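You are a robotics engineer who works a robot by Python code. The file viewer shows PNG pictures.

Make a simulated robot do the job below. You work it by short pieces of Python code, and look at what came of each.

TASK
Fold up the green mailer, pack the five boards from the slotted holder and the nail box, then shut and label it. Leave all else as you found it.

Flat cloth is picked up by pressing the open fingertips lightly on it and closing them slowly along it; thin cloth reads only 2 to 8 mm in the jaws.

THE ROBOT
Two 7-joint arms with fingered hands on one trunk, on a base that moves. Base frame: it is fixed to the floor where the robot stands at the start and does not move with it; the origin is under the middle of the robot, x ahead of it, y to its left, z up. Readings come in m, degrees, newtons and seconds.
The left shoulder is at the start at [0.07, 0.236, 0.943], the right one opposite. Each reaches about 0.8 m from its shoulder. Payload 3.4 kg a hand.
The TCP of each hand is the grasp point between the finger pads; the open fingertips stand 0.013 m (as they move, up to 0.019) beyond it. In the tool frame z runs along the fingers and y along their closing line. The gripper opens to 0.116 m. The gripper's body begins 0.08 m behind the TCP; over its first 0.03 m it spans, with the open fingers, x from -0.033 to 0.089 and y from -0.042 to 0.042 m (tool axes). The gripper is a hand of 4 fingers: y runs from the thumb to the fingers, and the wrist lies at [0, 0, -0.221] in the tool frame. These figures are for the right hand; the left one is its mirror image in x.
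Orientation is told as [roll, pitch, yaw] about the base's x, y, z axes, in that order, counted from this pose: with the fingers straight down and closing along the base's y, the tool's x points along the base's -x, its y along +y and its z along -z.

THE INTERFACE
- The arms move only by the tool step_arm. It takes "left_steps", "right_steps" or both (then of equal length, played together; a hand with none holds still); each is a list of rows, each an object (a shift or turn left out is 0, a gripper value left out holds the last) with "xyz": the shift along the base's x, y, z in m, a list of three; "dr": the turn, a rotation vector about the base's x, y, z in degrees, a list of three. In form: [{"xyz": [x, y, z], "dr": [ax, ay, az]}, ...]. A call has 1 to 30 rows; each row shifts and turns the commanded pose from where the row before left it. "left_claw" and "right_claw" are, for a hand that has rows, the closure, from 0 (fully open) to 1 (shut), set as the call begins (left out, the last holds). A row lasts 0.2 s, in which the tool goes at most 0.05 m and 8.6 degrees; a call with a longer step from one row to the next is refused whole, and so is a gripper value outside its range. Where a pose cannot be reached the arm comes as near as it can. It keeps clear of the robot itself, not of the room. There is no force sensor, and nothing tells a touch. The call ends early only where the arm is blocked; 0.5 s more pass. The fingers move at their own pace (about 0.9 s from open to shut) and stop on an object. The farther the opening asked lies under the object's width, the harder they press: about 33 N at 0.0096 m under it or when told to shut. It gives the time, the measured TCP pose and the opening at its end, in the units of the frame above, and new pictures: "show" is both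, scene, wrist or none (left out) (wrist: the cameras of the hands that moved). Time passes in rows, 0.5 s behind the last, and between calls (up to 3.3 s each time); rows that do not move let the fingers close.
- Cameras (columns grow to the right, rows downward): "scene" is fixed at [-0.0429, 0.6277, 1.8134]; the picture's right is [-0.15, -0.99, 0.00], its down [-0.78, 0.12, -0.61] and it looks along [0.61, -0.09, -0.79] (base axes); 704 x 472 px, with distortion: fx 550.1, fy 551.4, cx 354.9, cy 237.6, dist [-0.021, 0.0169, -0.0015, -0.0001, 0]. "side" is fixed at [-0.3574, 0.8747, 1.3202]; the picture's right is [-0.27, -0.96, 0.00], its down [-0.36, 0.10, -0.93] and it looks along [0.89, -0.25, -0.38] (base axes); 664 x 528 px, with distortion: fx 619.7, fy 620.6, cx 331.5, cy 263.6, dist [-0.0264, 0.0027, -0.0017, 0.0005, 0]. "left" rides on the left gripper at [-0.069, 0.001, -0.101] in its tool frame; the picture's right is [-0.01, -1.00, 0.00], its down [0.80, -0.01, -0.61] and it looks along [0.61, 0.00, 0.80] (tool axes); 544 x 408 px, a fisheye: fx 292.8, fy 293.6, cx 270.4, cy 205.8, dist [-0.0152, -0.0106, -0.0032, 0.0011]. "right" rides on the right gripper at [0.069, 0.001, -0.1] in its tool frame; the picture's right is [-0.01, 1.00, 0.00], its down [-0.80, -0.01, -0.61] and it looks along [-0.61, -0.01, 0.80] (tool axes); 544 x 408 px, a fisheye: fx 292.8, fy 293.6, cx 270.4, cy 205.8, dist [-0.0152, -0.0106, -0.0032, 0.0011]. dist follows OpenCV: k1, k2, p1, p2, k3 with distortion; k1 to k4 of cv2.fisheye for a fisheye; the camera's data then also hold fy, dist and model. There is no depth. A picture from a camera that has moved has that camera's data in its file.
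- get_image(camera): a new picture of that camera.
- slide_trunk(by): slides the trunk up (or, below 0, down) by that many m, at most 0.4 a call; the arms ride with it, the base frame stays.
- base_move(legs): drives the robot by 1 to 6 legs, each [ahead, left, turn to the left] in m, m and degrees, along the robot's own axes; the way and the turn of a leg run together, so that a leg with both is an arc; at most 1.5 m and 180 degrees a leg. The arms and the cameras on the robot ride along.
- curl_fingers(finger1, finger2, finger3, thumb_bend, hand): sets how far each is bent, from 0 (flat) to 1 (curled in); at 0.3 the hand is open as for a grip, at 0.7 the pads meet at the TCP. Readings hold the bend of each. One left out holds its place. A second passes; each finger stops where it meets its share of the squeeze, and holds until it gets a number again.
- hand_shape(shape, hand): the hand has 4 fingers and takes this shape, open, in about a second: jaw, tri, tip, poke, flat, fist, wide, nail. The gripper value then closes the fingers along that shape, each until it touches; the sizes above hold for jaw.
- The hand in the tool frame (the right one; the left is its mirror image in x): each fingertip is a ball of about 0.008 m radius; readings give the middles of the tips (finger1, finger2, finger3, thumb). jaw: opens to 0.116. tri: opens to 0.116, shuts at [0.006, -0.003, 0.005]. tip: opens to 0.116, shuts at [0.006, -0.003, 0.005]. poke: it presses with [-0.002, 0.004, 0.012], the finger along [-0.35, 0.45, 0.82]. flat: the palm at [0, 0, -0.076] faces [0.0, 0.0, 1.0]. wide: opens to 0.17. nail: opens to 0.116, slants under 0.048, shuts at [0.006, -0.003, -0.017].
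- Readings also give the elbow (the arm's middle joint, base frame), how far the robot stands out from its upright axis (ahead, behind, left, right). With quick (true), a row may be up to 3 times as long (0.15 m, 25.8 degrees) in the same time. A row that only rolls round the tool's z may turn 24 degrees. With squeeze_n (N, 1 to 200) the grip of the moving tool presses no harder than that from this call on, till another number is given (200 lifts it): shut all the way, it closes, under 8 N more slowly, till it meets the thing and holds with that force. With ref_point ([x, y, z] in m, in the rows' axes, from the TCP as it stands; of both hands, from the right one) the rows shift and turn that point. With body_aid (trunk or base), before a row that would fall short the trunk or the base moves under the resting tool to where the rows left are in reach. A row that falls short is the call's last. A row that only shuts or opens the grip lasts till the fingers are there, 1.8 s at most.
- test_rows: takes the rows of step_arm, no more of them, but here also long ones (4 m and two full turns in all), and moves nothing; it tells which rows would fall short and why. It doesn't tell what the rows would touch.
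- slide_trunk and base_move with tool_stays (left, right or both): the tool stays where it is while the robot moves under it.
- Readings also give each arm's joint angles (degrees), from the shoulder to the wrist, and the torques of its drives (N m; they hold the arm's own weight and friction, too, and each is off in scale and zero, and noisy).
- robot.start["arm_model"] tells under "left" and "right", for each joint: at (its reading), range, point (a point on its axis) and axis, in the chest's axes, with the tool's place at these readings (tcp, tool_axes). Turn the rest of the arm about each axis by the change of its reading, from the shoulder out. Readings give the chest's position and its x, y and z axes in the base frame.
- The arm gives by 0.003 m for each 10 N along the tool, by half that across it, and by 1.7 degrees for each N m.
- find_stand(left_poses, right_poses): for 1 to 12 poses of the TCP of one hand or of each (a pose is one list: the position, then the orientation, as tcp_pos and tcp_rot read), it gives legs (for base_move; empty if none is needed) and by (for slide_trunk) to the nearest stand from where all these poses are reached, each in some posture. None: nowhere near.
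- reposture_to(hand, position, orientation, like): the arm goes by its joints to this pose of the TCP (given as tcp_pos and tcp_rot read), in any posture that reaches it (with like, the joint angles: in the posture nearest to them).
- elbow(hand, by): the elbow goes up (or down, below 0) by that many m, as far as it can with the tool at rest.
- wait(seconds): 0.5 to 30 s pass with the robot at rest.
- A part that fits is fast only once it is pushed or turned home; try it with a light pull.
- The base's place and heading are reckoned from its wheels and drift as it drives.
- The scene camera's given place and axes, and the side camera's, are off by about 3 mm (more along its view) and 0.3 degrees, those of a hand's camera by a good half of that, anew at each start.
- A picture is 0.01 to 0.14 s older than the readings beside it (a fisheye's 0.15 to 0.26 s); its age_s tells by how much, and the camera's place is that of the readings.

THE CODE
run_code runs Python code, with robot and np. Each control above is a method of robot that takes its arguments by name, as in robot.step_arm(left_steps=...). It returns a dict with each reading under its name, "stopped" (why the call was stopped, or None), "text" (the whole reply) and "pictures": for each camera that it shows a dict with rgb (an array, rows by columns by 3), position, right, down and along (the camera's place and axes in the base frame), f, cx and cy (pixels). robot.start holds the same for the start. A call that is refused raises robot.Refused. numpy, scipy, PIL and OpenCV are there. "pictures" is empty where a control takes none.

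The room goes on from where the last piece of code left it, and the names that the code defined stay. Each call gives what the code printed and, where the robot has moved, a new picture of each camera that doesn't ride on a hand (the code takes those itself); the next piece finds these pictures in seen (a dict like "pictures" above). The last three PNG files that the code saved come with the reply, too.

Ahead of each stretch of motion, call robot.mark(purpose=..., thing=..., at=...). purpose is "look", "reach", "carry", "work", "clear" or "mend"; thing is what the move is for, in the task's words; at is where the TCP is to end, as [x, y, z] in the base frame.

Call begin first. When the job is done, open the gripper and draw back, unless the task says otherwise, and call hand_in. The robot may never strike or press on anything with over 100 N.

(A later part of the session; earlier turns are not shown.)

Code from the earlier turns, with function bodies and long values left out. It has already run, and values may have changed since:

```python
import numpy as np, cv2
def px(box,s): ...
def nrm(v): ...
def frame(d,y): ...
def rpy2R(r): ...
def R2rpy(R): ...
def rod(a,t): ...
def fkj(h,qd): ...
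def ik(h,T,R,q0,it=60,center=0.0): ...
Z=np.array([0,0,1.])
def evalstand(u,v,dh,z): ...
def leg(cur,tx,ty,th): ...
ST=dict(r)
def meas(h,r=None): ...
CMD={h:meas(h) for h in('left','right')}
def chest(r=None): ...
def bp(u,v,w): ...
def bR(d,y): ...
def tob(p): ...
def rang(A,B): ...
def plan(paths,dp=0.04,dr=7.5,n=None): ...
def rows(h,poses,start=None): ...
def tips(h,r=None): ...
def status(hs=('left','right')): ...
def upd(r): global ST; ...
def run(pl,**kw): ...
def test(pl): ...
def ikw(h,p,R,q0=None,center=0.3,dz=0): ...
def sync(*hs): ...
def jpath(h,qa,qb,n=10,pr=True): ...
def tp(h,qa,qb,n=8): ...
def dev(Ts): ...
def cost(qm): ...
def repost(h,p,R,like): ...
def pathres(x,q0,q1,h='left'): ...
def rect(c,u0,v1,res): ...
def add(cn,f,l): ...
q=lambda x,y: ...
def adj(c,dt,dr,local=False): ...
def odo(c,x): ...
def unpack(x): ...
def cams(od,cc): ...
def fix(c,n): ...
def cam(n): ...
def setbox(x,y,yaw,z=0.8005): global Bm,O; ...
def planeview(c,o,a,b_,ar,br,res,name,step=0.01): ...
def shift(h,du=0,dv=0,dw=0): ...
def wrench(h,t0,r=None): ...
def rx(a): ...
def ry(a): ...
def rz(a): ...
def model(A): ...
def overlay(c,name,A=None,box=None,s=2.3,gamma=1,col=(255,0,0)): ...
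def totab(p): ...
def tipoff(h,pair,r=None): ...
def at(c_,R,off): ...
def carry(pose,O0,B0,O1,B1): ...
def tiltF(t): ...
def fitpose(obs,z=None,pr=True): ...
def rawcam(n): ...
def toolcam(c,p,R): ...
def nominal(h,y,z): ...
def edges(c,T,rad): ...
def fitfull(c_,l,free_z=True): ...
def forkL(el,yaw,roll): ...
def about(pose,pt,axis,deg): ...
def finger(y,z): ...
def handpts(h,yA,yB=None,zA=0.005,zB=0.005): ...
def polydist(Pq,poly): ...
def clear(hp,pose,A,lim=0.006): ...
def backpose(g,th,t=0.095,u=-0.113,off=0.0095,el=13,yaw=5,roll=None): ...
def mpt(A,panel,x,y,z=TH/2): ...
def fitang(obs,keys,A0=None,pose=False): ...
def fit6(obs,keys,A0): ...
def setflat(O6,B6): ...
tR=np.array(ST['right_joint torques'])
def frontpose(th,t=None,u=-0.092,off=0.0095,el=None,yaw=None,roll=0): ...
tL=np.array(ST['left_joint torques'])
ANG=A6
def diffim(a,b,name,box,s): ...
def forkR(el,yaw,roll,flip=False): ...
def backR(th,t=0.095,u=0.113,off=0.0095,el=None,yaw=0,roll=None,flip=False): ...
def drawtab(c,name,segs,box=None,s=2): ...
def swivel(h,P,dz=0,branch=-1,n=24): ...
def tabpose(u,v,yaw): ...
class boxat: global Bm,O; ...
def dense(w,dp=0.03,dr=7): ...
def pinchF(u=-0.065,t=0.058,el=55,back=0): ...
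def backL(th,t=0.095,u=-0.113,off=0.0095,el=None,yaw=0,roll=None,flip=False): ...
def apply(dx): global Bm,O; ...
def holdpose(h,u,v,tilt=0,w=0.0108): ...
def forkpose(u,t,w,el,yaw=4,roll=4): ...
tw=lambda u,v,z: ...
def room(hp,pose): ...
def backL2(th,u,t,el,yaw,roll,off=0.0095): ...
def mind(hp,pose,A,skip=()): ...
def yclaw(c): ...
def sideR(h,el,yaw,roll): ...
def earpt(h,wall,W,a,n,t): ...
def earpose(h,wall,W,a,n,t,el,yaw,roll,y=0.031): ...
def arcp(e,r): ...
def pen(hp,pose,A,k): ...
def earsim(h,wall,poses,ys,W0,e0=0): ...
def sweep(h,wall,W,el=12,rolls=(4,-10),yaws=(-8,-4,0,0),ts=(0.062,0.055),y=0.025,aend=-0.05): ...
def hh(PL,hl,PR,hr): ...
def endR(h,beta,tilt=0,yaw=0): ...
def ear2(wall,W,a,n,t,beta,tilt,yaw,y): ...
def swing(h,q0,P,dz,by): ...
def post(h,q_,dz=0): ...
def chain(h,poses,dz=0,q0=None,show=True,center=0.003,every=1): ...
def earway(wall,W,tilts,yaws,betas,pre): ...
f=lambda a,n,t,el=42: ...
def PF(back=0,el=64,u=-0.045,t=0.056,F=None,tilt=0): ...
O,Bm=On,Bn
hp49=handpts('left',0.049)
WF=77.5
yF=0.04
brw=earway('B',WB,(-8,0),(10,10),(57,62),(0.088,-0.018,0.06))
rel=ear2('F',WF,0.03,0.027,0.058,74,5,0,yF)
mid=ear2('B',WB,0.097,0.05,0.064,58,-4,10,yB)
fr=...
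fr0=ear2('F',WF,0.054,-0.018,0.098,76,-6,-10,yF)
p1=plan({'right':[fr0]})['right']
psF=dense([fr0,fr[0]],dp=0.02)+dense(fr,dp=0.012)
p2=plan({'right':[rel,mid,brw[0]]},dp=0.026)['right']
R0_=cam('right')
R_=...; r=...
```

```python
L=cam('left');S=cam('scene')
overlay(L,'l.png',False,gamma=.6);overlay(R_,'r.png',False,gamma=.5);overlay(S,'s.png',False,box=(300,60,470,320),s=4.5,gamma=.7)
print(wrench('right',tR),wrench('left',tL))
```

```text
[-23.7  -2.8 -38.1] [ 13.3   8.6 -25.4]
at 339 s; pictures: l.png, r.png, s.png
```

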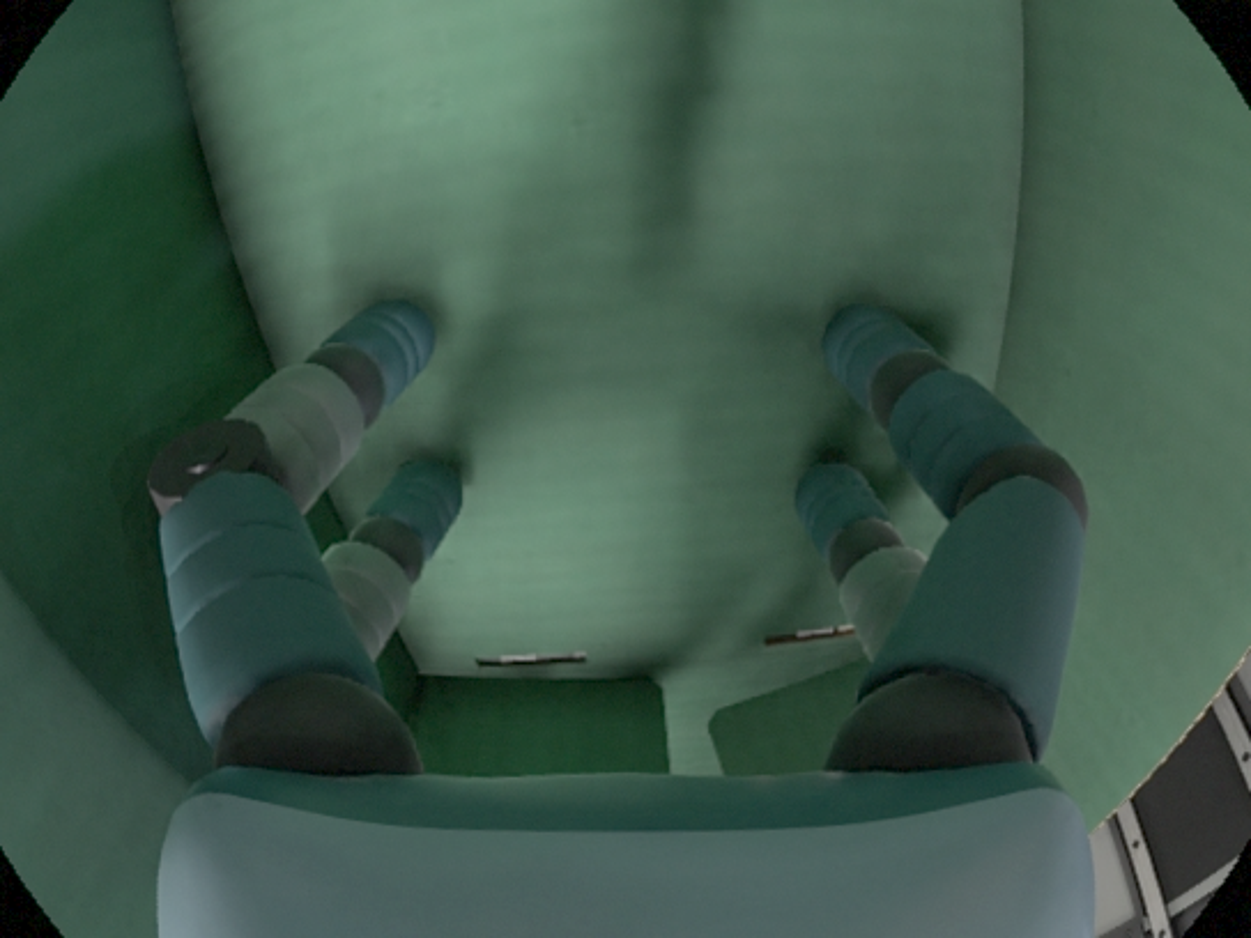

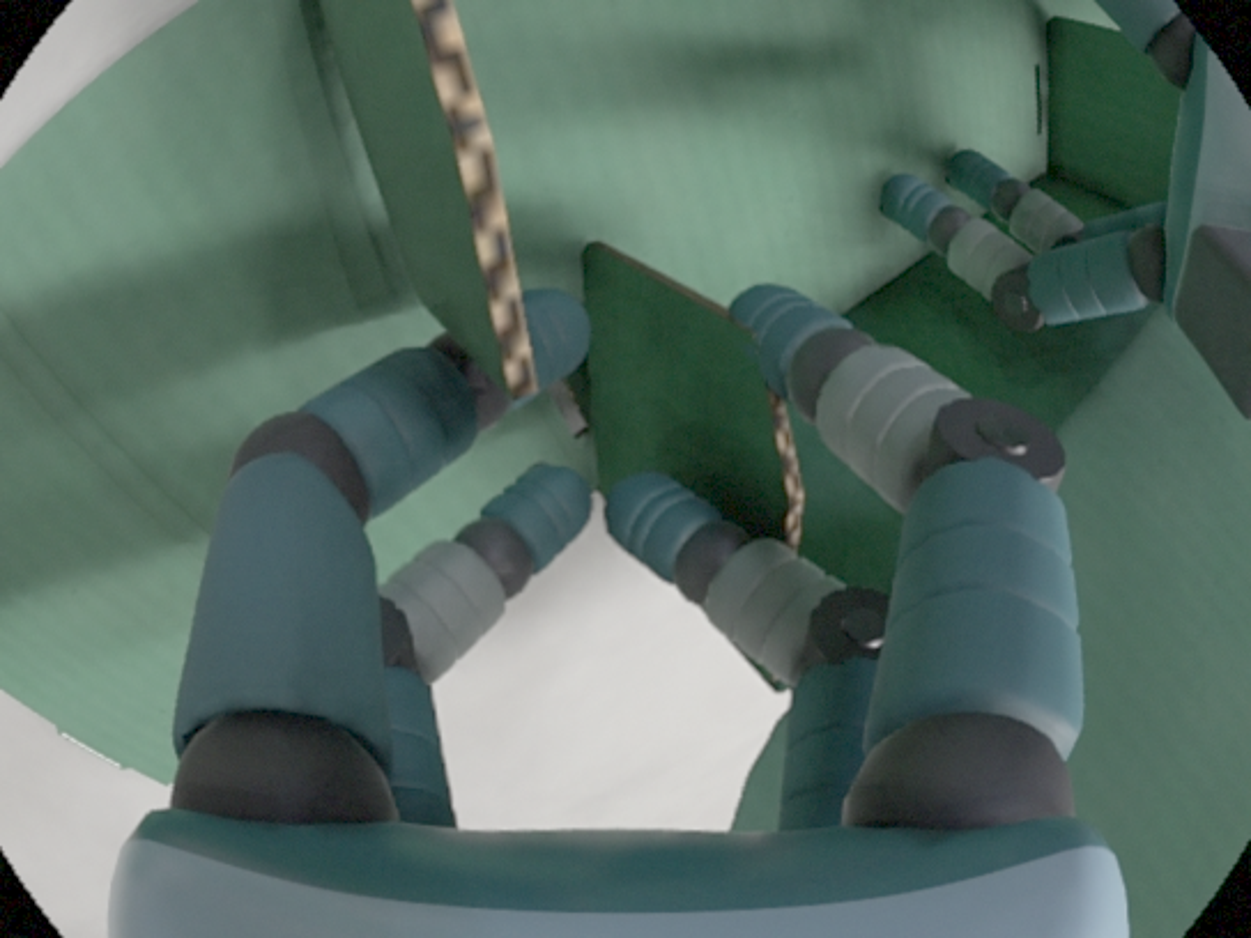

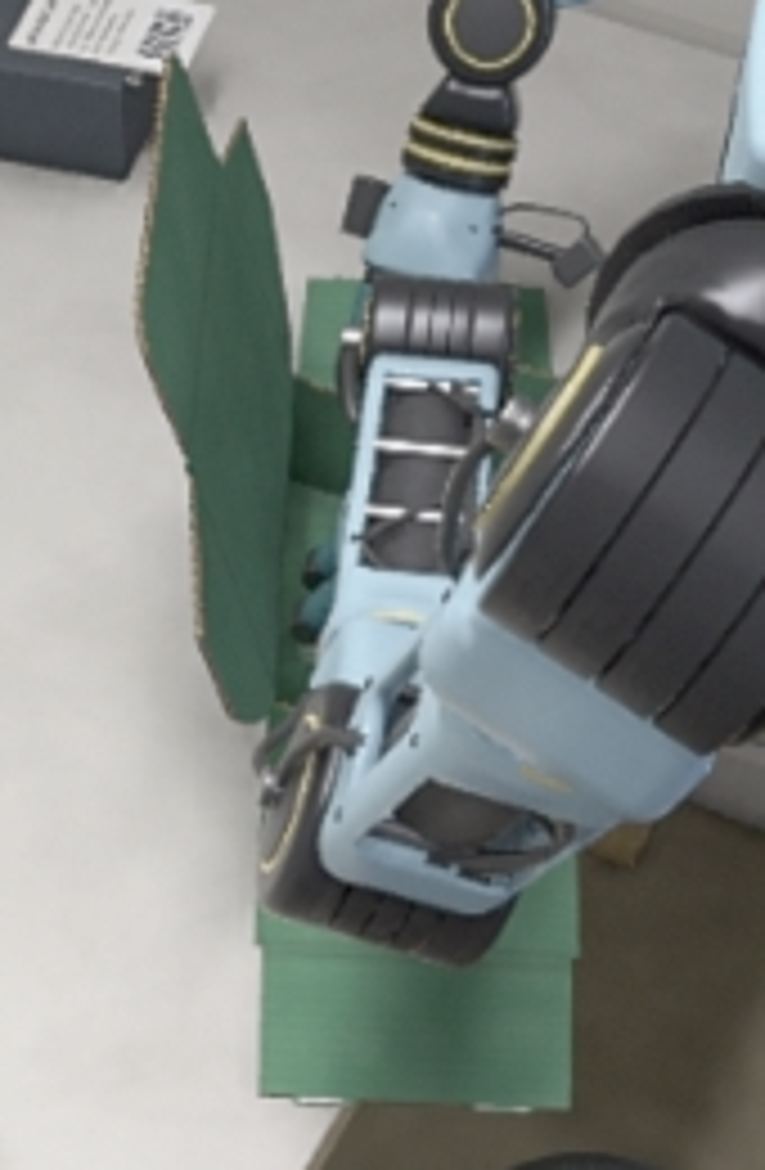

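```python
s45=px((300,60),4.5)
obs=[(L,q(478,662),'base',(-0.114,0.058)),(L,q(586,657),'base',(-0.114,0.025)),(L,q(767,640),'base',(-0.114,-0.025)),(S,s45(260,1095),'iL',(-0.2905,0.0725)),(S,s45(570,1108),'iL',(-0.2905,-0.0725)),(S,s45(308,279),'iR',(0.2905,0.0725)),
(R_,q(583,434),'base',(0.114,0.058)),(R_,q(590,245),'eBR',(0.189,0.084,0.0014)),(R_,q(520,395),'eFR',(0.191,-0.143,0.0014)),(L,q(660,682),'eBL',(-0.189,0.084,0.0014)),(L,q(710,718),'eFL',(-0.189,-0.084,0.0014)),(S,s45(243,122),'dR',(0.182,0.282)),(S,s45(200,640),'dL',(-0.182,0.282))]
Oold,Bold=O.copy(),Bm.copy()
A,dx=fitang(obs,['B','eBR','eFR','eBL','eFL','lid'],dict(ANG,B=92,eBR=115),pose=True);ANG.update(A);apply(dx)
overlay(L,'l.png',gamma=.6);overlay(R_,'r.png',gamma=.5);status()
```

```text
{'B': np.float64(93.5), 'eBR': np.float64(108.9), 'eFR': np.float64(77.4), 'eBL': np.float64(80.6), 'eFL': np.float64(87.9), 'lid': np.float64(-18.6)} [-25.5   0.6   8.1] res [ 0.5 -0.9  1.2 -1.  -1.4 -0.2 -0.6  0.  -1.2  0.3 -0.5  0.1  1.2 -0.2  0.   0.1 -0.  -0.1 -1.3 -0.2  1.7 -0.2  0.2 -0.7 -0.3 -0.1]
box at [0.4224 0.809  0.8005] 24.7
left tcp [-0.0301  0.0054  0.0153] err mm [ 2.2  1.4 11.3] deg 0.4 open 0.0668 bend [0.48, 0.48, 0.46, 0.47] q [ 19  -6 -71  77  16 -89  87] elbow [0.11 0.69 1.07]
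   tips [[(-5.7), (42.2), (10.5)], [(-43.9), (45.8), (10.2)], [(-55.1), (-34.6), (10.3)], [(-18.1), (-38.6), (10.6)]]
right tcp [0.118  0.0192 0.0512] err mm [10.4  3.3 10.8] deg 3.4 open 0.0113 bend [0.58, 0.72, 0.66, 0.67] q [ 53  68 -98 100 102 -38 -78] elbow [0.77 0.7  1.24]
   tips [[(88.0), (9.5), (58.1)], [(120.7), (38.5), (52.0)], [(133.4), (34.3), (40.8)], [(119.2), (-1.6), (40.2)]]
at 339 s; pictures: l.png, r.png
```

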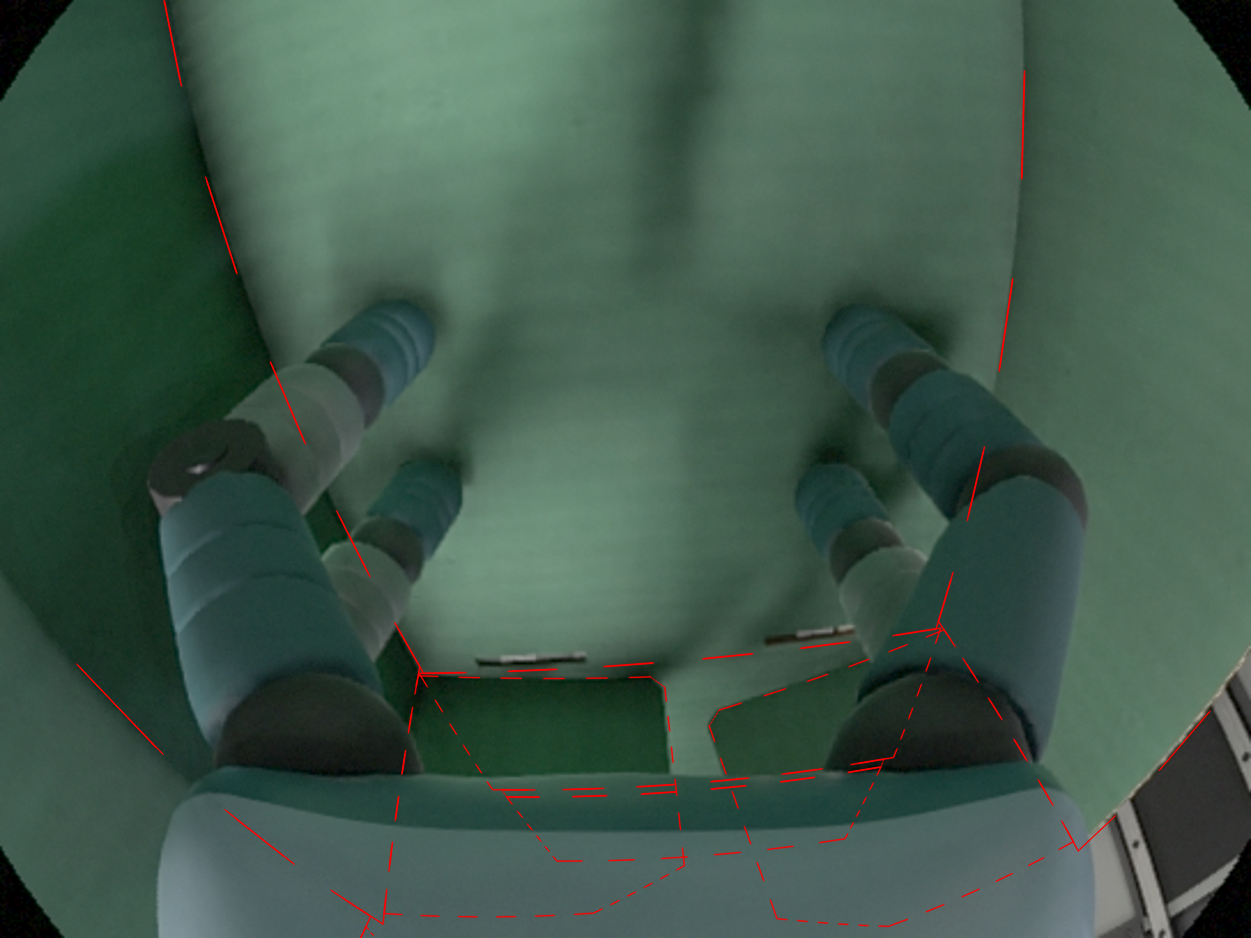

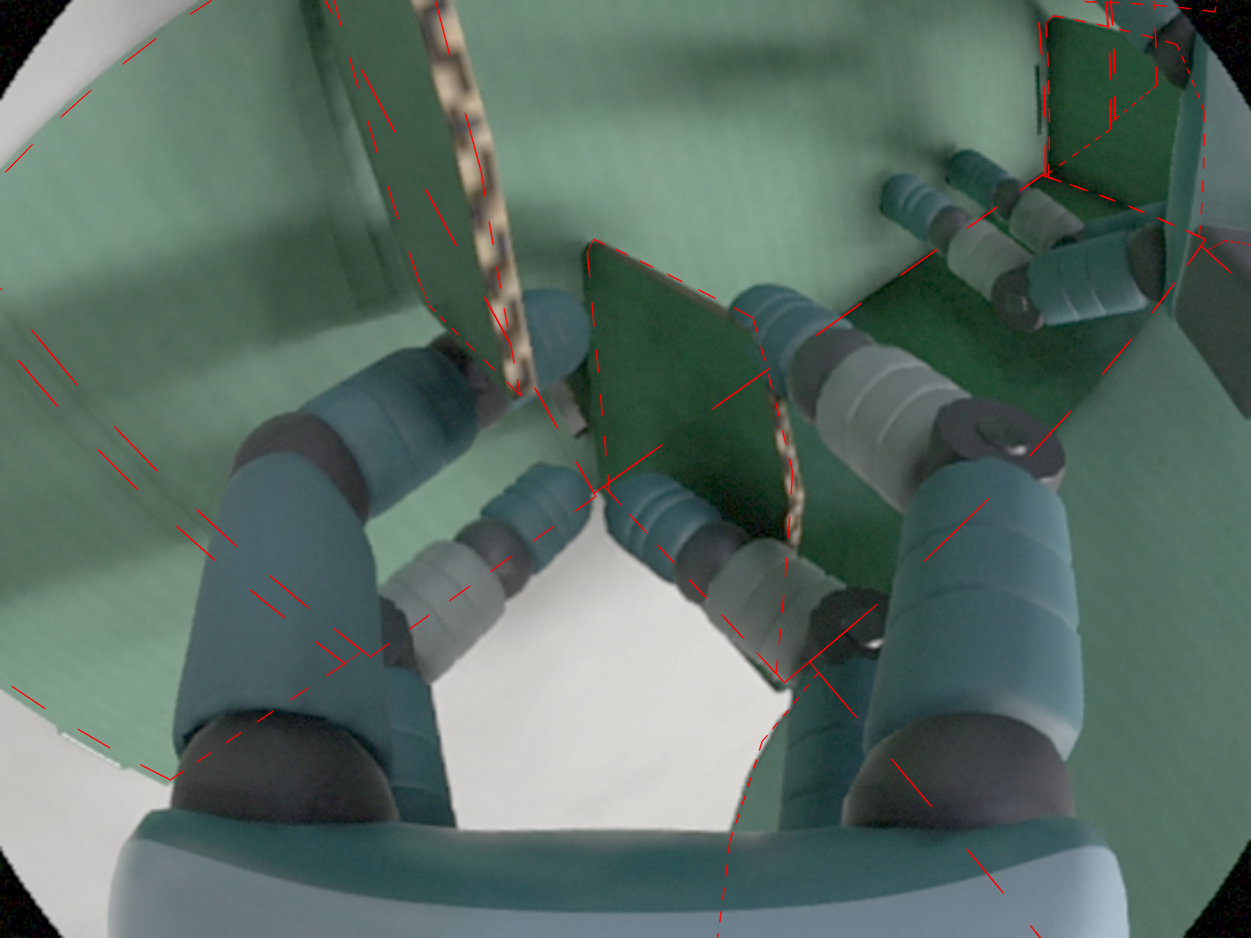

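```python
m=meas('right');dv=lambda *x:Bm@np.array(x)
way=[m,(m[0]+dv(0.008,-0.002,0.016),m[1]),(m[0]+dv(0.04,-0.002,0.036),endR('right',68,0,2)),(bp(0.232,0.03,0.064),endR('right',82,0,0))]
pl=plan({'right':way[:1]},n=2)['right']+dense(way,dp=0.018);chain('right',pl,every=4)
robot.mark(purpose='mend',thing='back right ear of the green mailer',at=list(map(float,way[-1][0])))
r=run({'right':pl});status()
ANG.update(B=68,eBR=48,lid=-17)
R_=cam('right');overlay(R_,'r.png',gamma=.7);L=cam('left');overlay(L,'l.png',gamma=.6)
```

```text
[0.135 0.017 0.073] [ 56  70 -97 101 101 -46 -81] 0.0 elbow [0.78 0.69 1.25] wrist [0.64 0.9  1.07] shelf 51
   [0.185 0.022 0.079] [ 62  67 -97  97  92 -57 -88] 0.0 elbow [0.77 0.71 1.25] wrist [0.64 0.93 1.09] shelf 53
   [0.232 0.03  0.064] [ 63  64 -98  92  85 -58 -87] 0.0 elbow [0.76 0.72 1.25] wrist [0.65 0.95 1.08] shelf 56
left tcp [-0.0288  0.0074  0.0147] err mm [ 3.4  3.4 10.7] deg 0.3 open 0.0821 bend [0.4, 0.42, 0.41, 0.42] q [ 20  -6 -71  76  17 -89  86] elbow [0.11 0.69 1.07]
   tips [[(-2.0), (55.2), (10.9)], [(-40.0), (58.3), (10.4)], [(-54.8), (-38.0), (9.8)], [(-16.6), (-43.6), (9.2)]]
right tcp [0.2322 0.0299 0.0641] err mm [ 0.2 -0.1  0.1] deg 0.2 open 0.0102 bend [0.67, 0.66, 0.66, 0.66] q [  64   64 -100   92   85  -57  -87] elbow [0.76 0.72 1.25]
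   tips [[(218.8), (10.6), (61.0)], [(218.4), (48.6), (60.9)], [(244.6), (49.3), (57.7)], [(244.2), (10.7), (57.3)]]
at 343 s; pictures: scene, side, r.png, l.png
```

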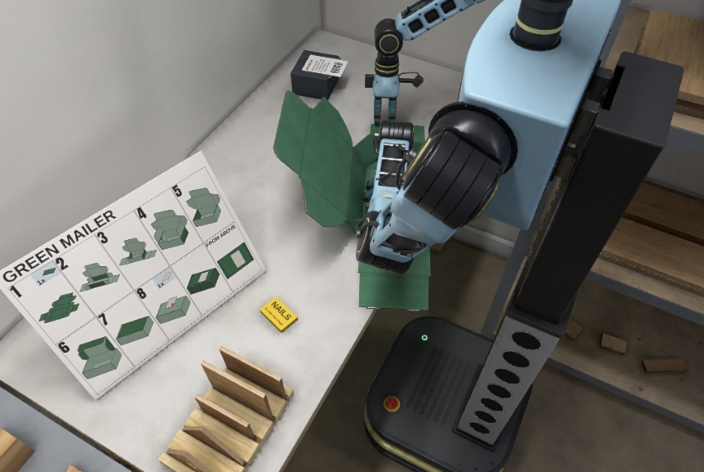

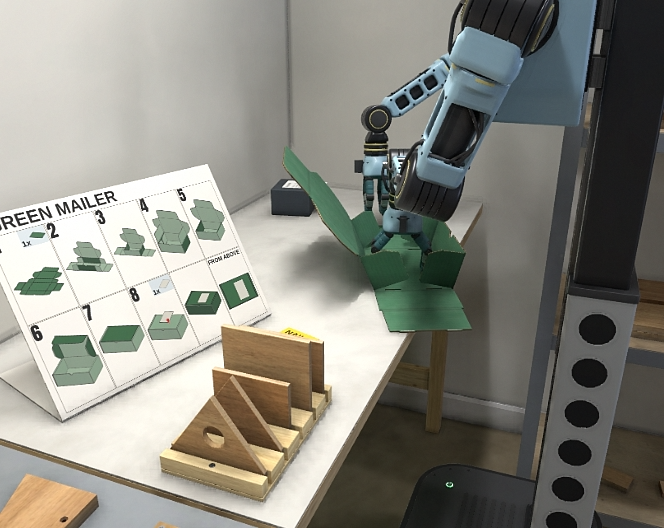

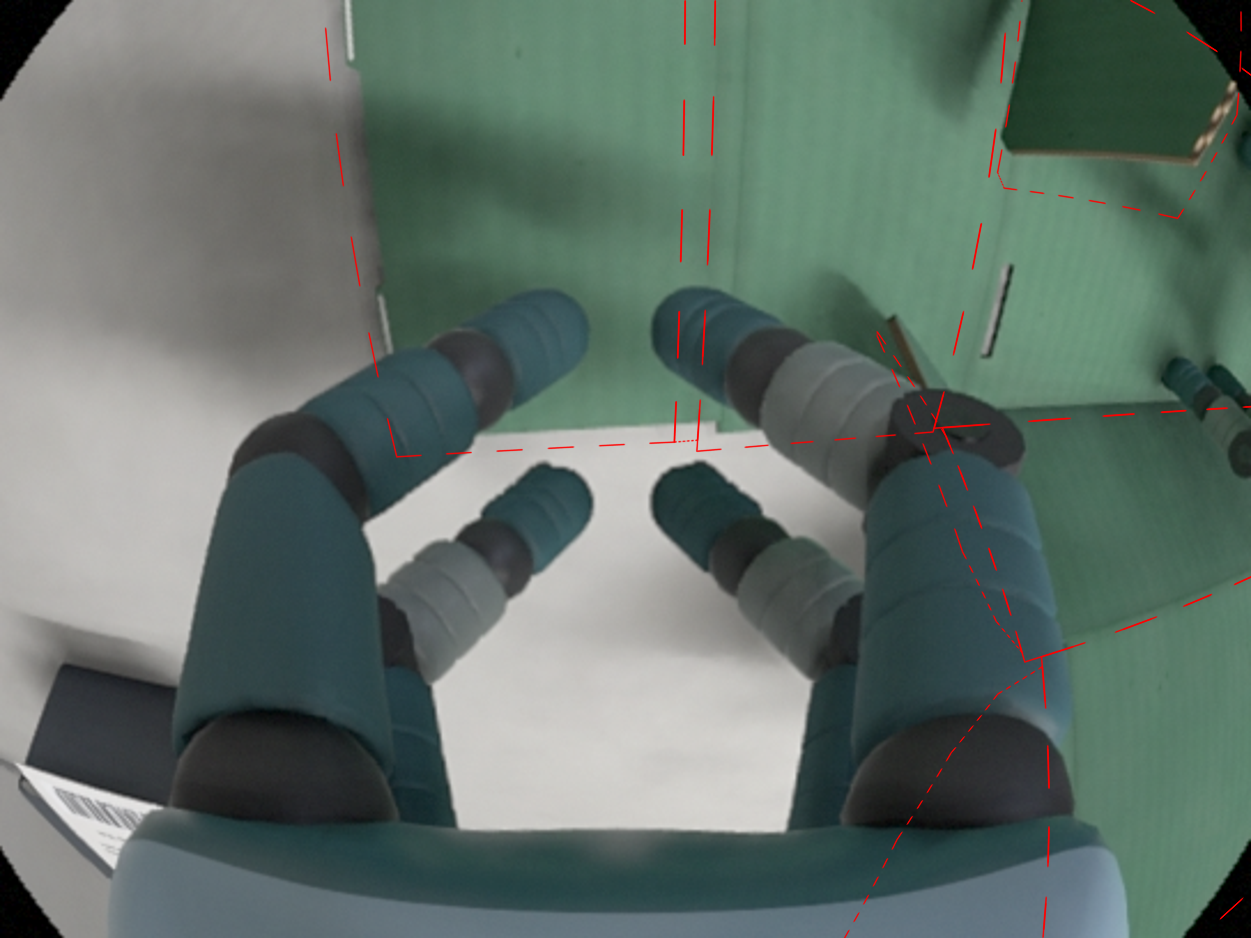

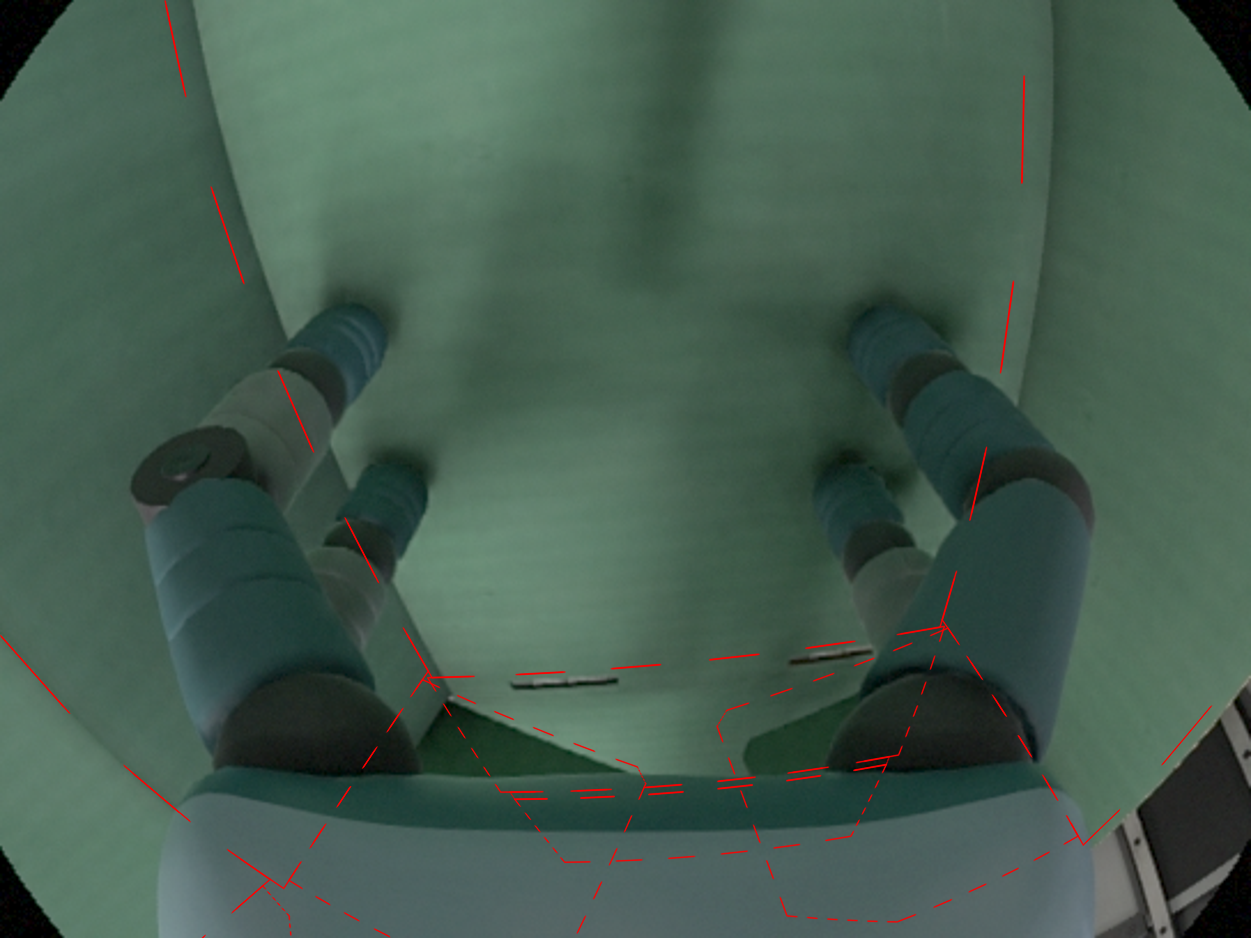

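```python
D=cam('side')
obs=[(L,q(512,686),'base',(-0.114,0.058)),(L,q(617,680),'base',(-0.114,0.025)),(L,q(790,661),'base',(-0.114,-0.025)),(L,q(872,652),'base',(-0.114,-0.058)),
(R_,q(1010,266),'base',(0.114,0.025)),(R_,q(987,356),'base',(0.114,0.058)),(R_,q(717,432),'oR',(0.2025,0.08)),(R_,q(1196,160),'eFR',(0.191,-0.143,0.0014)),(R_,q(1007,148),'eFR',(0.189,-0.084,0.0014)),(R_,q(892,319),'eBR',(0.189,0.084,0.0014)),(R_,q(1065,641),'B',(0.1,0.161))]
A,dx=fitang(obs[:-1],['F','eBR','eFR'],pose=True);ANG.update(A);apply(dx)
overlay(R_,'r.png',gamma=.7);overlay(D,'d.png',box=(260,130,490,340),s=5);status()
```

```text
{'F': np.float64(75.2), 'eBR': np.float64(43.3), 'eFR': np.float64(69.3)} [-9.8 -4.6 -0.6] res [-2.3 -2.3 -1.6 -2.1 -4.2 -0.8  6.  -3.3  0.8 -0.8  0.6  0.8  4.5 -0.9 -0.9  0.2  1.5 -1.2  0.7  1.1]
box at [0.4154 0.8008 0.8005] 24.1
left tcp [-0.0191  0.0118  0.0147] err mm [ 3.4  3.4 10.7] deg 0.3 open 0.0821 bend [0.4, 0.42, 0.41, 0.42] q [ 20  -6 -71  76  17 -89  86] elbow [0.11 0.69 1.07]
   tips [[(7.2), (59.9), (10.9)], [(-30.8), (62.6), (10.4)], [(-44.6), (-33.9), (9.8)], [(-6.4), (-39.1), (9.2)]]
right tcp [0.2416 0.037  0.0641] err mm [ 0.2 -0.1  0.1] deg 0.2 open 0.0102 bend [0.67, 0.66, 0.66, 0.66] q [  64   64 -100   92   85  -57  -87] elbow [0.76 0.72 1.25]
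   tips [[(228.5), (17.5), (61.0)], [(227.6), (55.5), (60.9)], [(253.8), (56.5), (57.7)], [(253.8), (17.9), (57.3)]]
at 343 s; pictures: r.png, d.png
```

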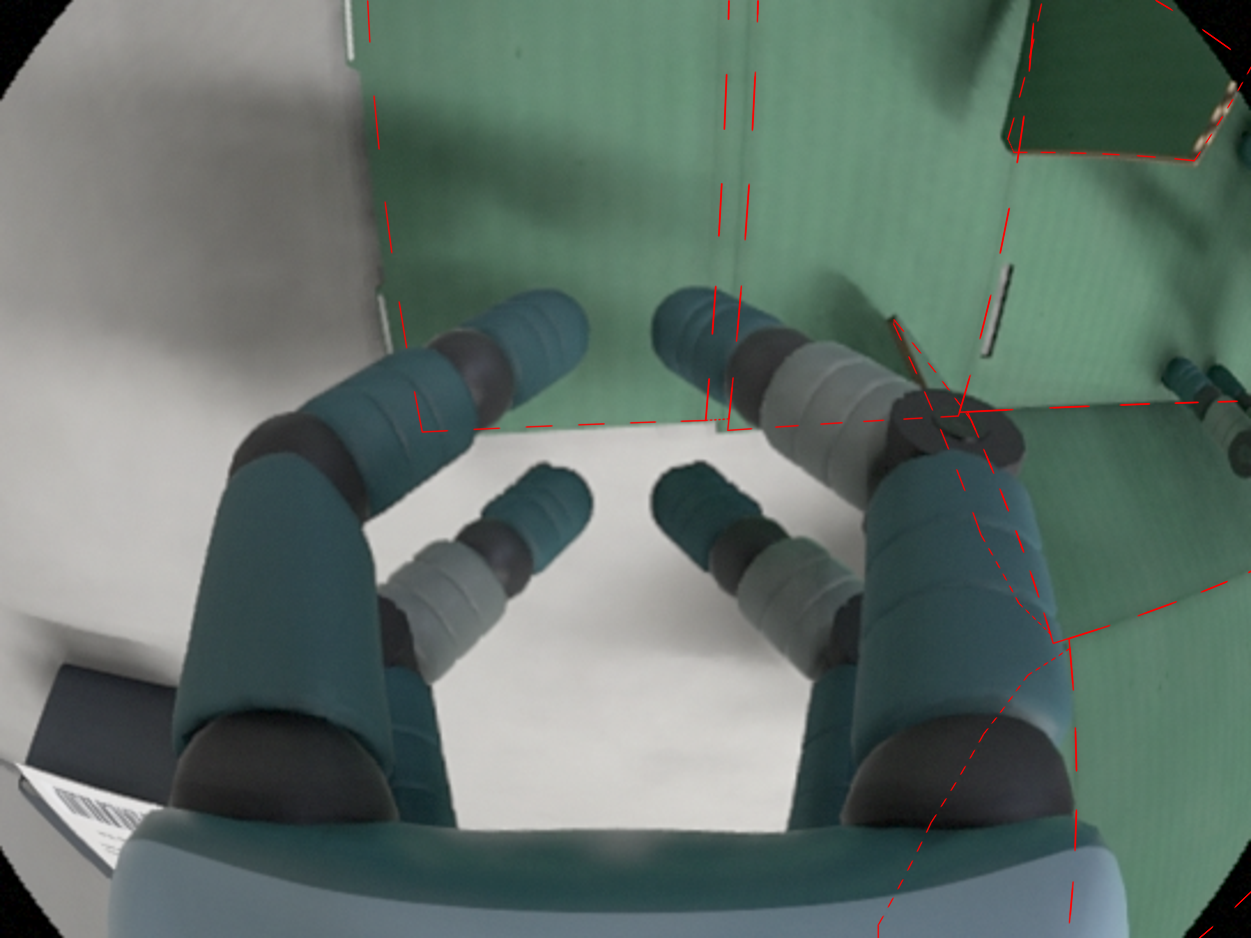

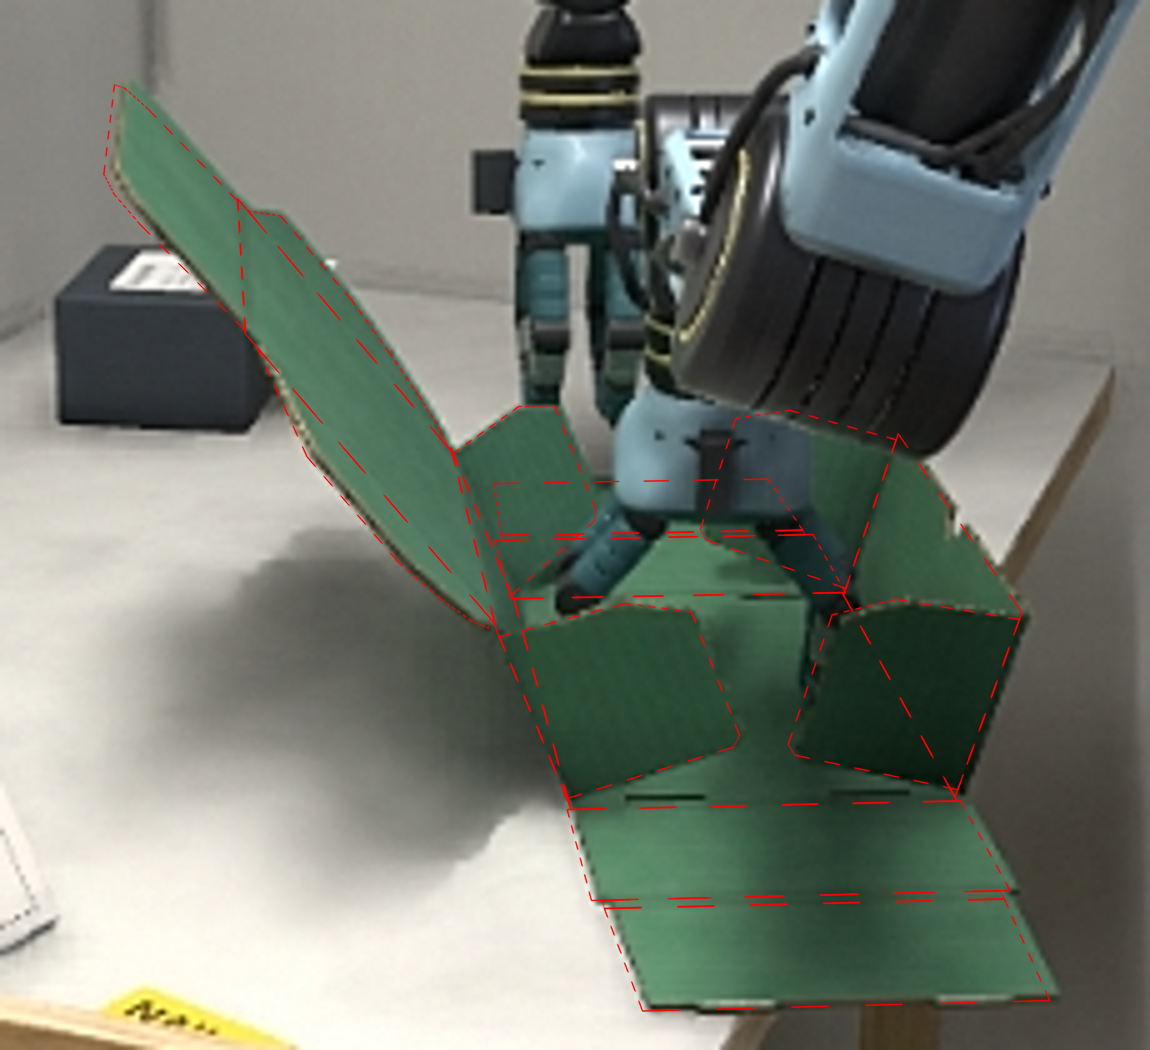

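```python
def hand4(h,ys,zs=(0.005,)*4):
    s=1 if h=='right' else -1;o=[]
    for (nm,x,sy),y,z in zip((('f1',s*.019,1),('f2',-s*.019,1),('f3',-s*.019,-1),('th',s*.019,-1)),ys,zs):
        b,k,t=finger(y,z);o.append((nm+'tip',(x,sy*t[0],t[1]),.008))
        for f in(.25,.5,.75,1):p=t+(k-t)*f;o.append((nm+'dist',(x,sy*p[0],p[1]),.0085+.0025*f))
        for f in(.25,.5,.75,1):p=k+(b-k)*f;o.append((nm+'prox',(x,sy*p[0],p[1]),.0105))
    n,P_,r_=handpts(h,0.03);i=n.index('body')
    return [a[0] for a in o]+n[i:],np.vstack([[a[1] for a in o],P_[i:]]),np.r_[[a[2] for a in o],r_[i:]]
def handnow(h):
    t=np.array(ST[h+'_fingertips']);return hand4(h,t[:,1]*np.array([1,1,-1,-1]),t[:,2])
def earsim2(hp,wall,ek,poses,W,e0):
    e=e0
    for P in poses:
        A=dict(ANG);A[wall]=W;A[ek]=e;who=''
        for _ in range(40):
            d,n_=pen(hp,P,A,ek)
            if d>-0.0003:break
            who=n_;A[ek]+=1
        e=A[ek];print(tob(P[0]),'e',e,who,'|',clear(hp,P,A,0.008))
hpP=hand4('right',(0.013,0.062,0.013,0.013));WB=68
pw=[ear2('B',WB,a,n,t,b,0,0,0.062) for a,n,t,b in((0.078,0.026,0.048,82),(0.052,0.034,0.044,84),(0.02,0.046,0.037,86),(-0.02,0.045,0.031,88),(-0.052,0.034,0.027,88))]
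ps=dense(pw,dp=0.013)
for W in (68,58,80): print('wall',W);earsim2(hpP,'B','eBR',ps[::1] if W==68 else ps[::2],W,43)
HL=at((-0.064,0.005,-0.001),sideR('left',89.9,0,0),np.array([0,0,.005]))
print(clear(hp49,HL,dict(ANG,B=92,F=92),0.008),hh(HL,hp49,pw[-1],hpP));chain('right',dense([CMD['right']]+pw),every=3)
```

```text
wall 68
[0.2449 0.0493 0.0526] e 43  | 
[0.2331 0.0453 0.0533] e 43  | eBR/f2dist -0
[0.2217 0.0406 0.0535] e 53 f2dist | eBR/f2dist 0
[0.2103 0.0357 0.0535] e 64 f2dist | eBR/f2dist 0
[0.1989 0.0308 0.0536] e 77 f2tip | eBR/f2tip -0
[0.1865 0.0303 0.0525] e 92 f2tip | eBR/f2tip 0
[0.1742 0.0299 0.0513] e 108 f2tip | eBR/f2tip 0
[0.1618 0.0295 0.0501] e 122 f2tip | eBR/f2tip 0
[0.15   0.0317 0.0477] e 135 f2tip | eBR/f2tip 0
[0.1383 0.0349 0.0449] e 147 f2tip | eBR/f2tip 1
[0.1266 0.0381 0.042 ] e 156 f2tip | eBR/f2tip 1
wall 58
[0.2449 0.0493 0.0526] e 43  | eBR/f2dist 6
[0.2217 0.0406 0.0535] e 58 f2dist | eBR/f2dist 1
[0.1989 0.0308 0.0536] e 58  | eBR/f2dist 1
[0.1742 0.0299 0.0513] e 58  | 
[0.15   0.0317 0.0477] e 58  | eBR/f3tip 6
[0.1266 0.0381 0.042 ] e 78 thtip | eBR/thtip 0
wall 80
[0.2449 0.0493 0.0526] e 43  | 
[0.2217 0.0406 0.0535] e 44 f2dist | eBR/f2dist -0
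[0.1989 0.0308 0.0536] e 44  | eBR/f2dist 0
[0.1742 0.0299 0.0513] e 44  | 
[0.15   0.0317 0.0477] e 46 f3tip | eBR/f3tip -0
[0.1266 0.0381 0.042 ] e 79 thtip | eBR/thtip 1
base/f1tip -7, B/f1dist 5, table/f2tip -8 cam-f2dist 59
   [0.205 0.033 0.054] [  63   63 -102   99   74  -56  -72] 0.0 elbow [0.76 0.72 1.25] wrist [0.6  0.92 1.07] shelf 62
   [0.127 0.038 0.042] [  61   55 -104  106   62  -59  -53] 0.0 elbow [0.74 0.75 1.23] wrist [0.52 0.89 1.06] shelf 63
at 343 s; pictures: none, as the robot has not moved
```

```python
lift=shift('left',dw=0.018);over=(HL[0]+0.019*Z,HL[1])
plL=[lift]+dense([lift,over],dp=0.025,dr=5)+dense([over,HL],dp=0.0065)
plR=plan({'right':[pw[0]]},n=len(plL))['right']
robot.mark(purpose='mend',thing='floor of the green mailer',at=list(map(float,HL[0])))
r=run({'left':plL,'right':plR})
robot.mark(purpose='mend',thing='back right ear of the green mailer',at=list(map(float,pw[-1][0])))
r=upd(robot.curl_fingers(hand='right',finger2=0.33));status()
R_=cam('right');overlay(R_,'r.png',gamma=.7);L=cam('left');overlay(L,'l.png',gamma=.6)
```

```text
left tcp [-0.0634  0.0068  0.0152] err mm [ 0.6  1.8 11.2] deg 0.1 open 0.0813 bend [0.42, 0.42, 0.42, 0.41] q [ 15   2 -71  88  15 -91  94] elbow [0.07 0.67 1.06]
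   tips [[(-44.5), (55.9), (10.8)], [(-82.0), (55.0), (11.3)], [(-83.0), (-41.0), (10.6)], [(-45.6), (-43.0), (11.1)]]
right tcp [0.2562 0.0558 0.0517] err mm [-0.4  2.5 -0.3] deg 0.2 open 0.011 bend [0.67, 0.33, 0.66, 0.66] q [  64   60 -101   84   89  -56  -91] elbow [0.75 0.74 1.25]
   tips [[(242.8), (36.5), (48.7)], [(194.4), (75.1), (55.0)], [(268.6), (75.2), (45.2)], [(268.1), (36.6), (44.9)]]
at 346 s; pictures: scene, side, r.png, l.png
```

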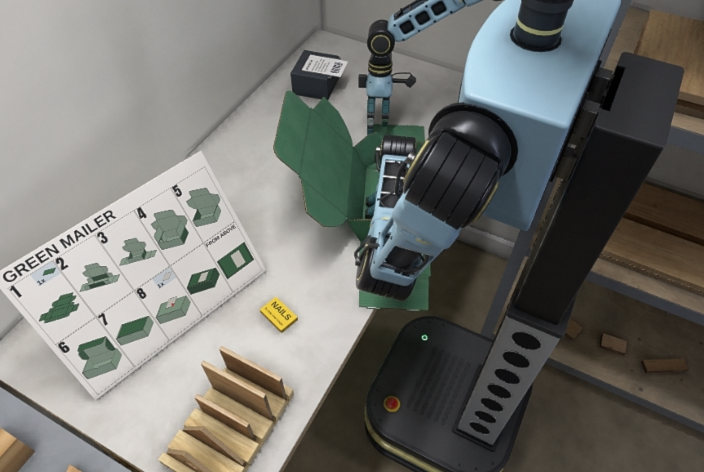

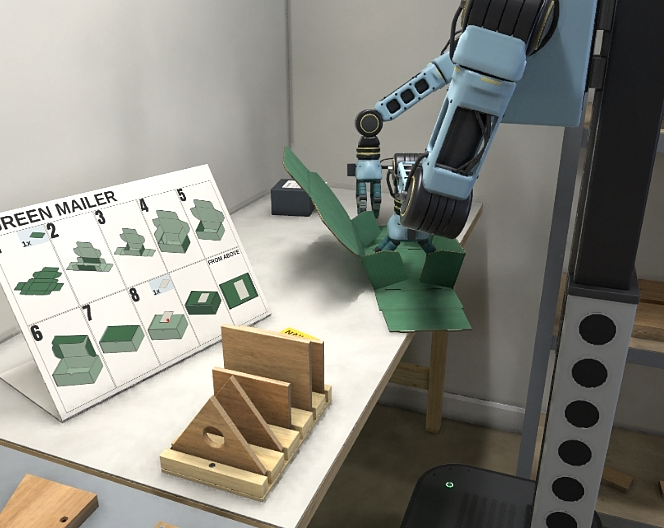

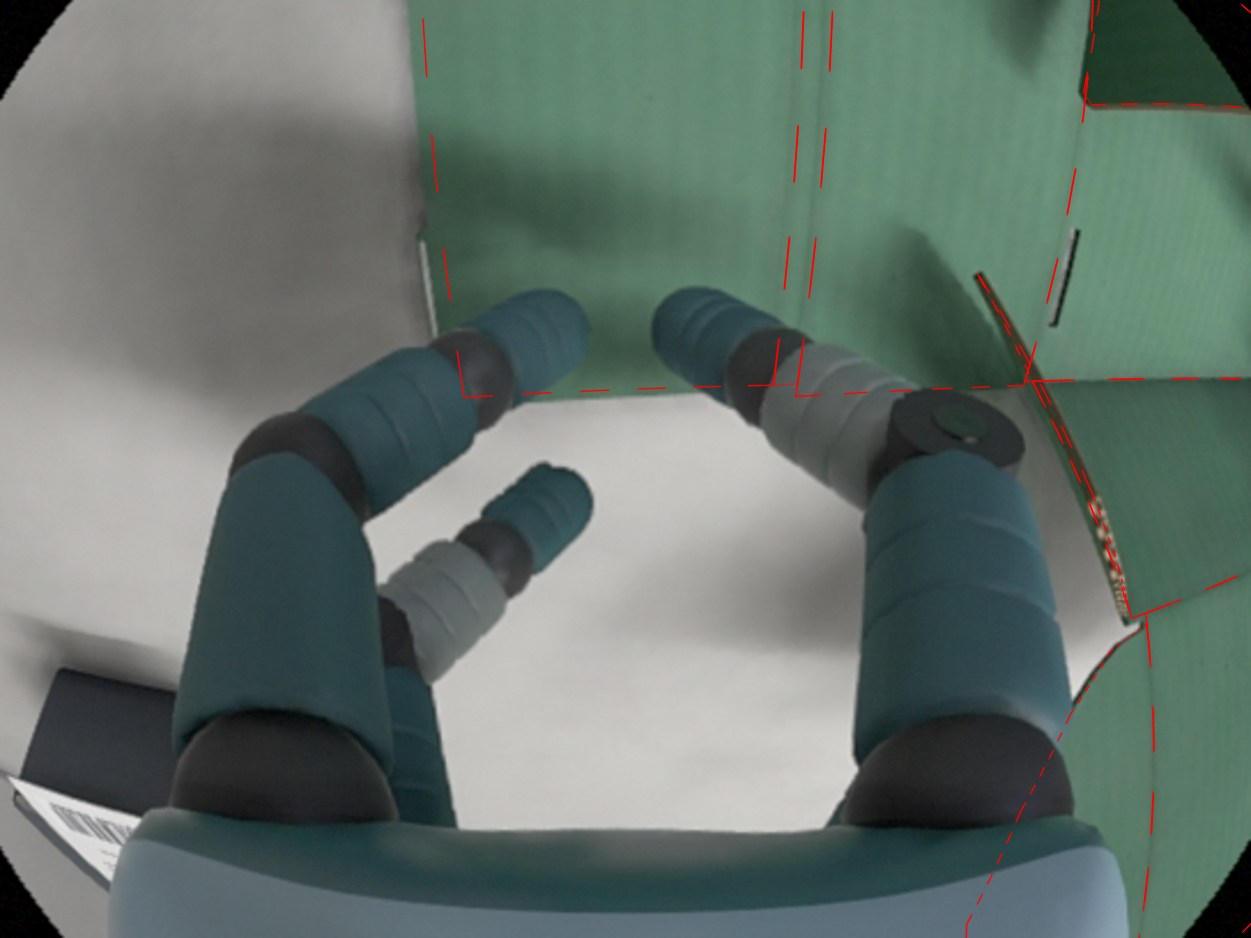

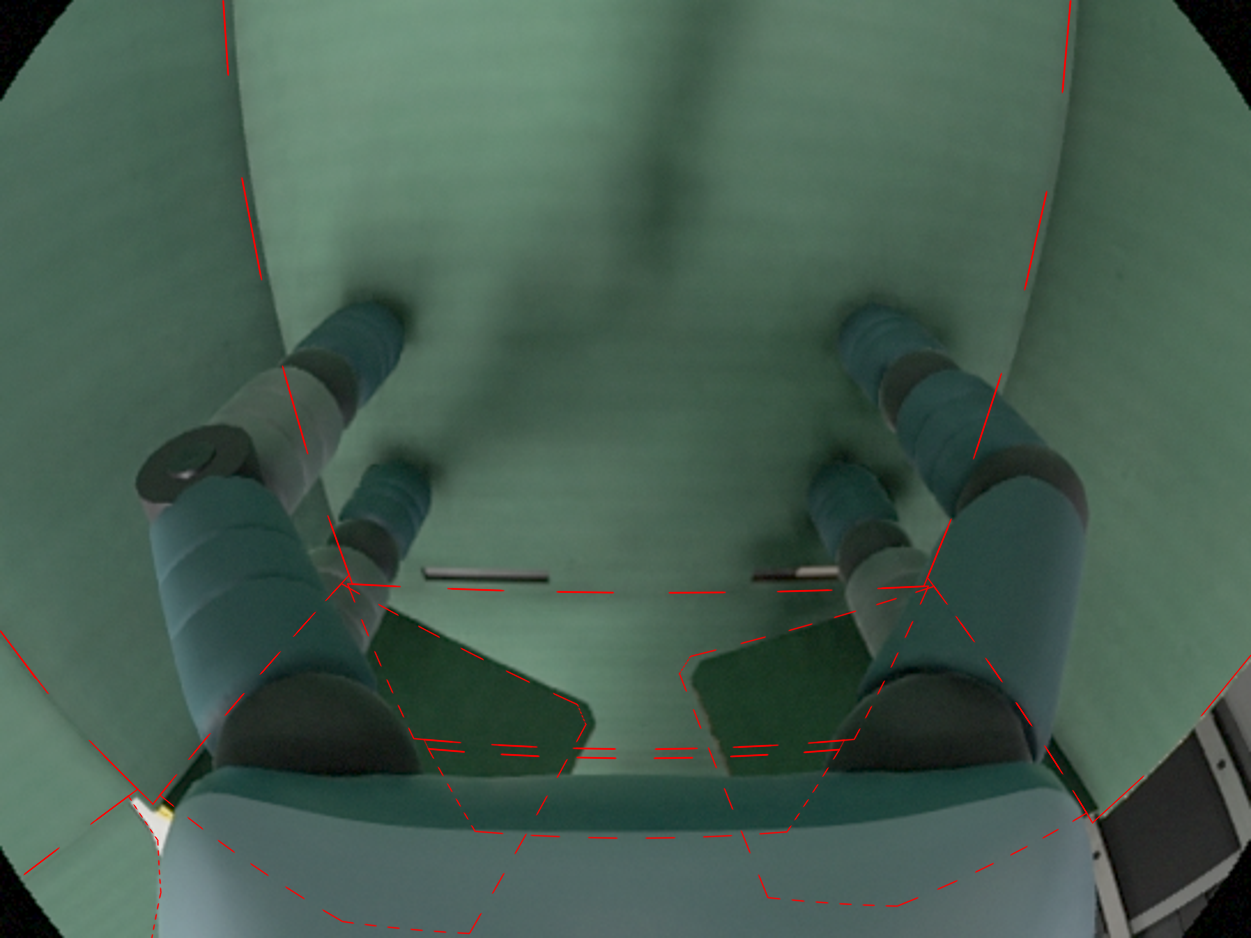

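```python
ps=dense(pw,dp=0.013)
robot.mark(purpose='mend',thing='back right ear of the green mailer',at=list(map(float,ps[-1][0])))
r=run({'right':ps[:6]});e=np.linalg.norm(meas('right')[0]-CMD['right'][0]);print(e,ST['right_bend'])
R0_=cam('right');overlay(R0_,'r0.png',dict(ANG,eBR=95),gamma=.7)
if e<0.005 and abs(ST['right_bend'][1]-0.33)<0.04:
    r=run({'right':ps[6:]+[ps[-1]]*5});status()
    ANG['eBR']=150;R_=cam('right');overlay(R_,'r.png',gamma=.6);D=cam('side');overlay(D,'d.png',box=(260,130,490,340),s=5)
```

```text
0.000943038452128107 [0.67, 0.34, 0.66, 0.66]
left tcp [-0.0632  0.0065  0.0151] err mm [ 0.8  1.5 11.1] deg 0.5 open 0.0803 bend [0.42, 0.42, 0.42, 0.42] q [ 15   2 -71  88  15 -90  94] elbow [0.07 0.67 1.06]
   tips [[(-44.8), (56.5), (9.4)], [(-82.6), (55.4), (11.0)], [(-81.9), (-41.6), (11.1)], [(-44.4), (-41.6), (10.5)]]
right tcp [0.1287 0.04   0.0416] err mm [ 2.1  1.9 -0.4] deg 0.4 open 0.011 bend [0.67, 0.3, 0.66, 0.66] q [  62   54 -106  106   62  -58  -53] elbow [0.73 0.75 1.23]
   tips [[(115.7), (20.7), (37.1)], [(61.5), (59.4), (42.8)], [(141.8), (59.3), (36.6)], [(141.3), (20.7), (36.1)]]
at 352 s; pictures: scene, side, r0.png, r.png, d.png
```

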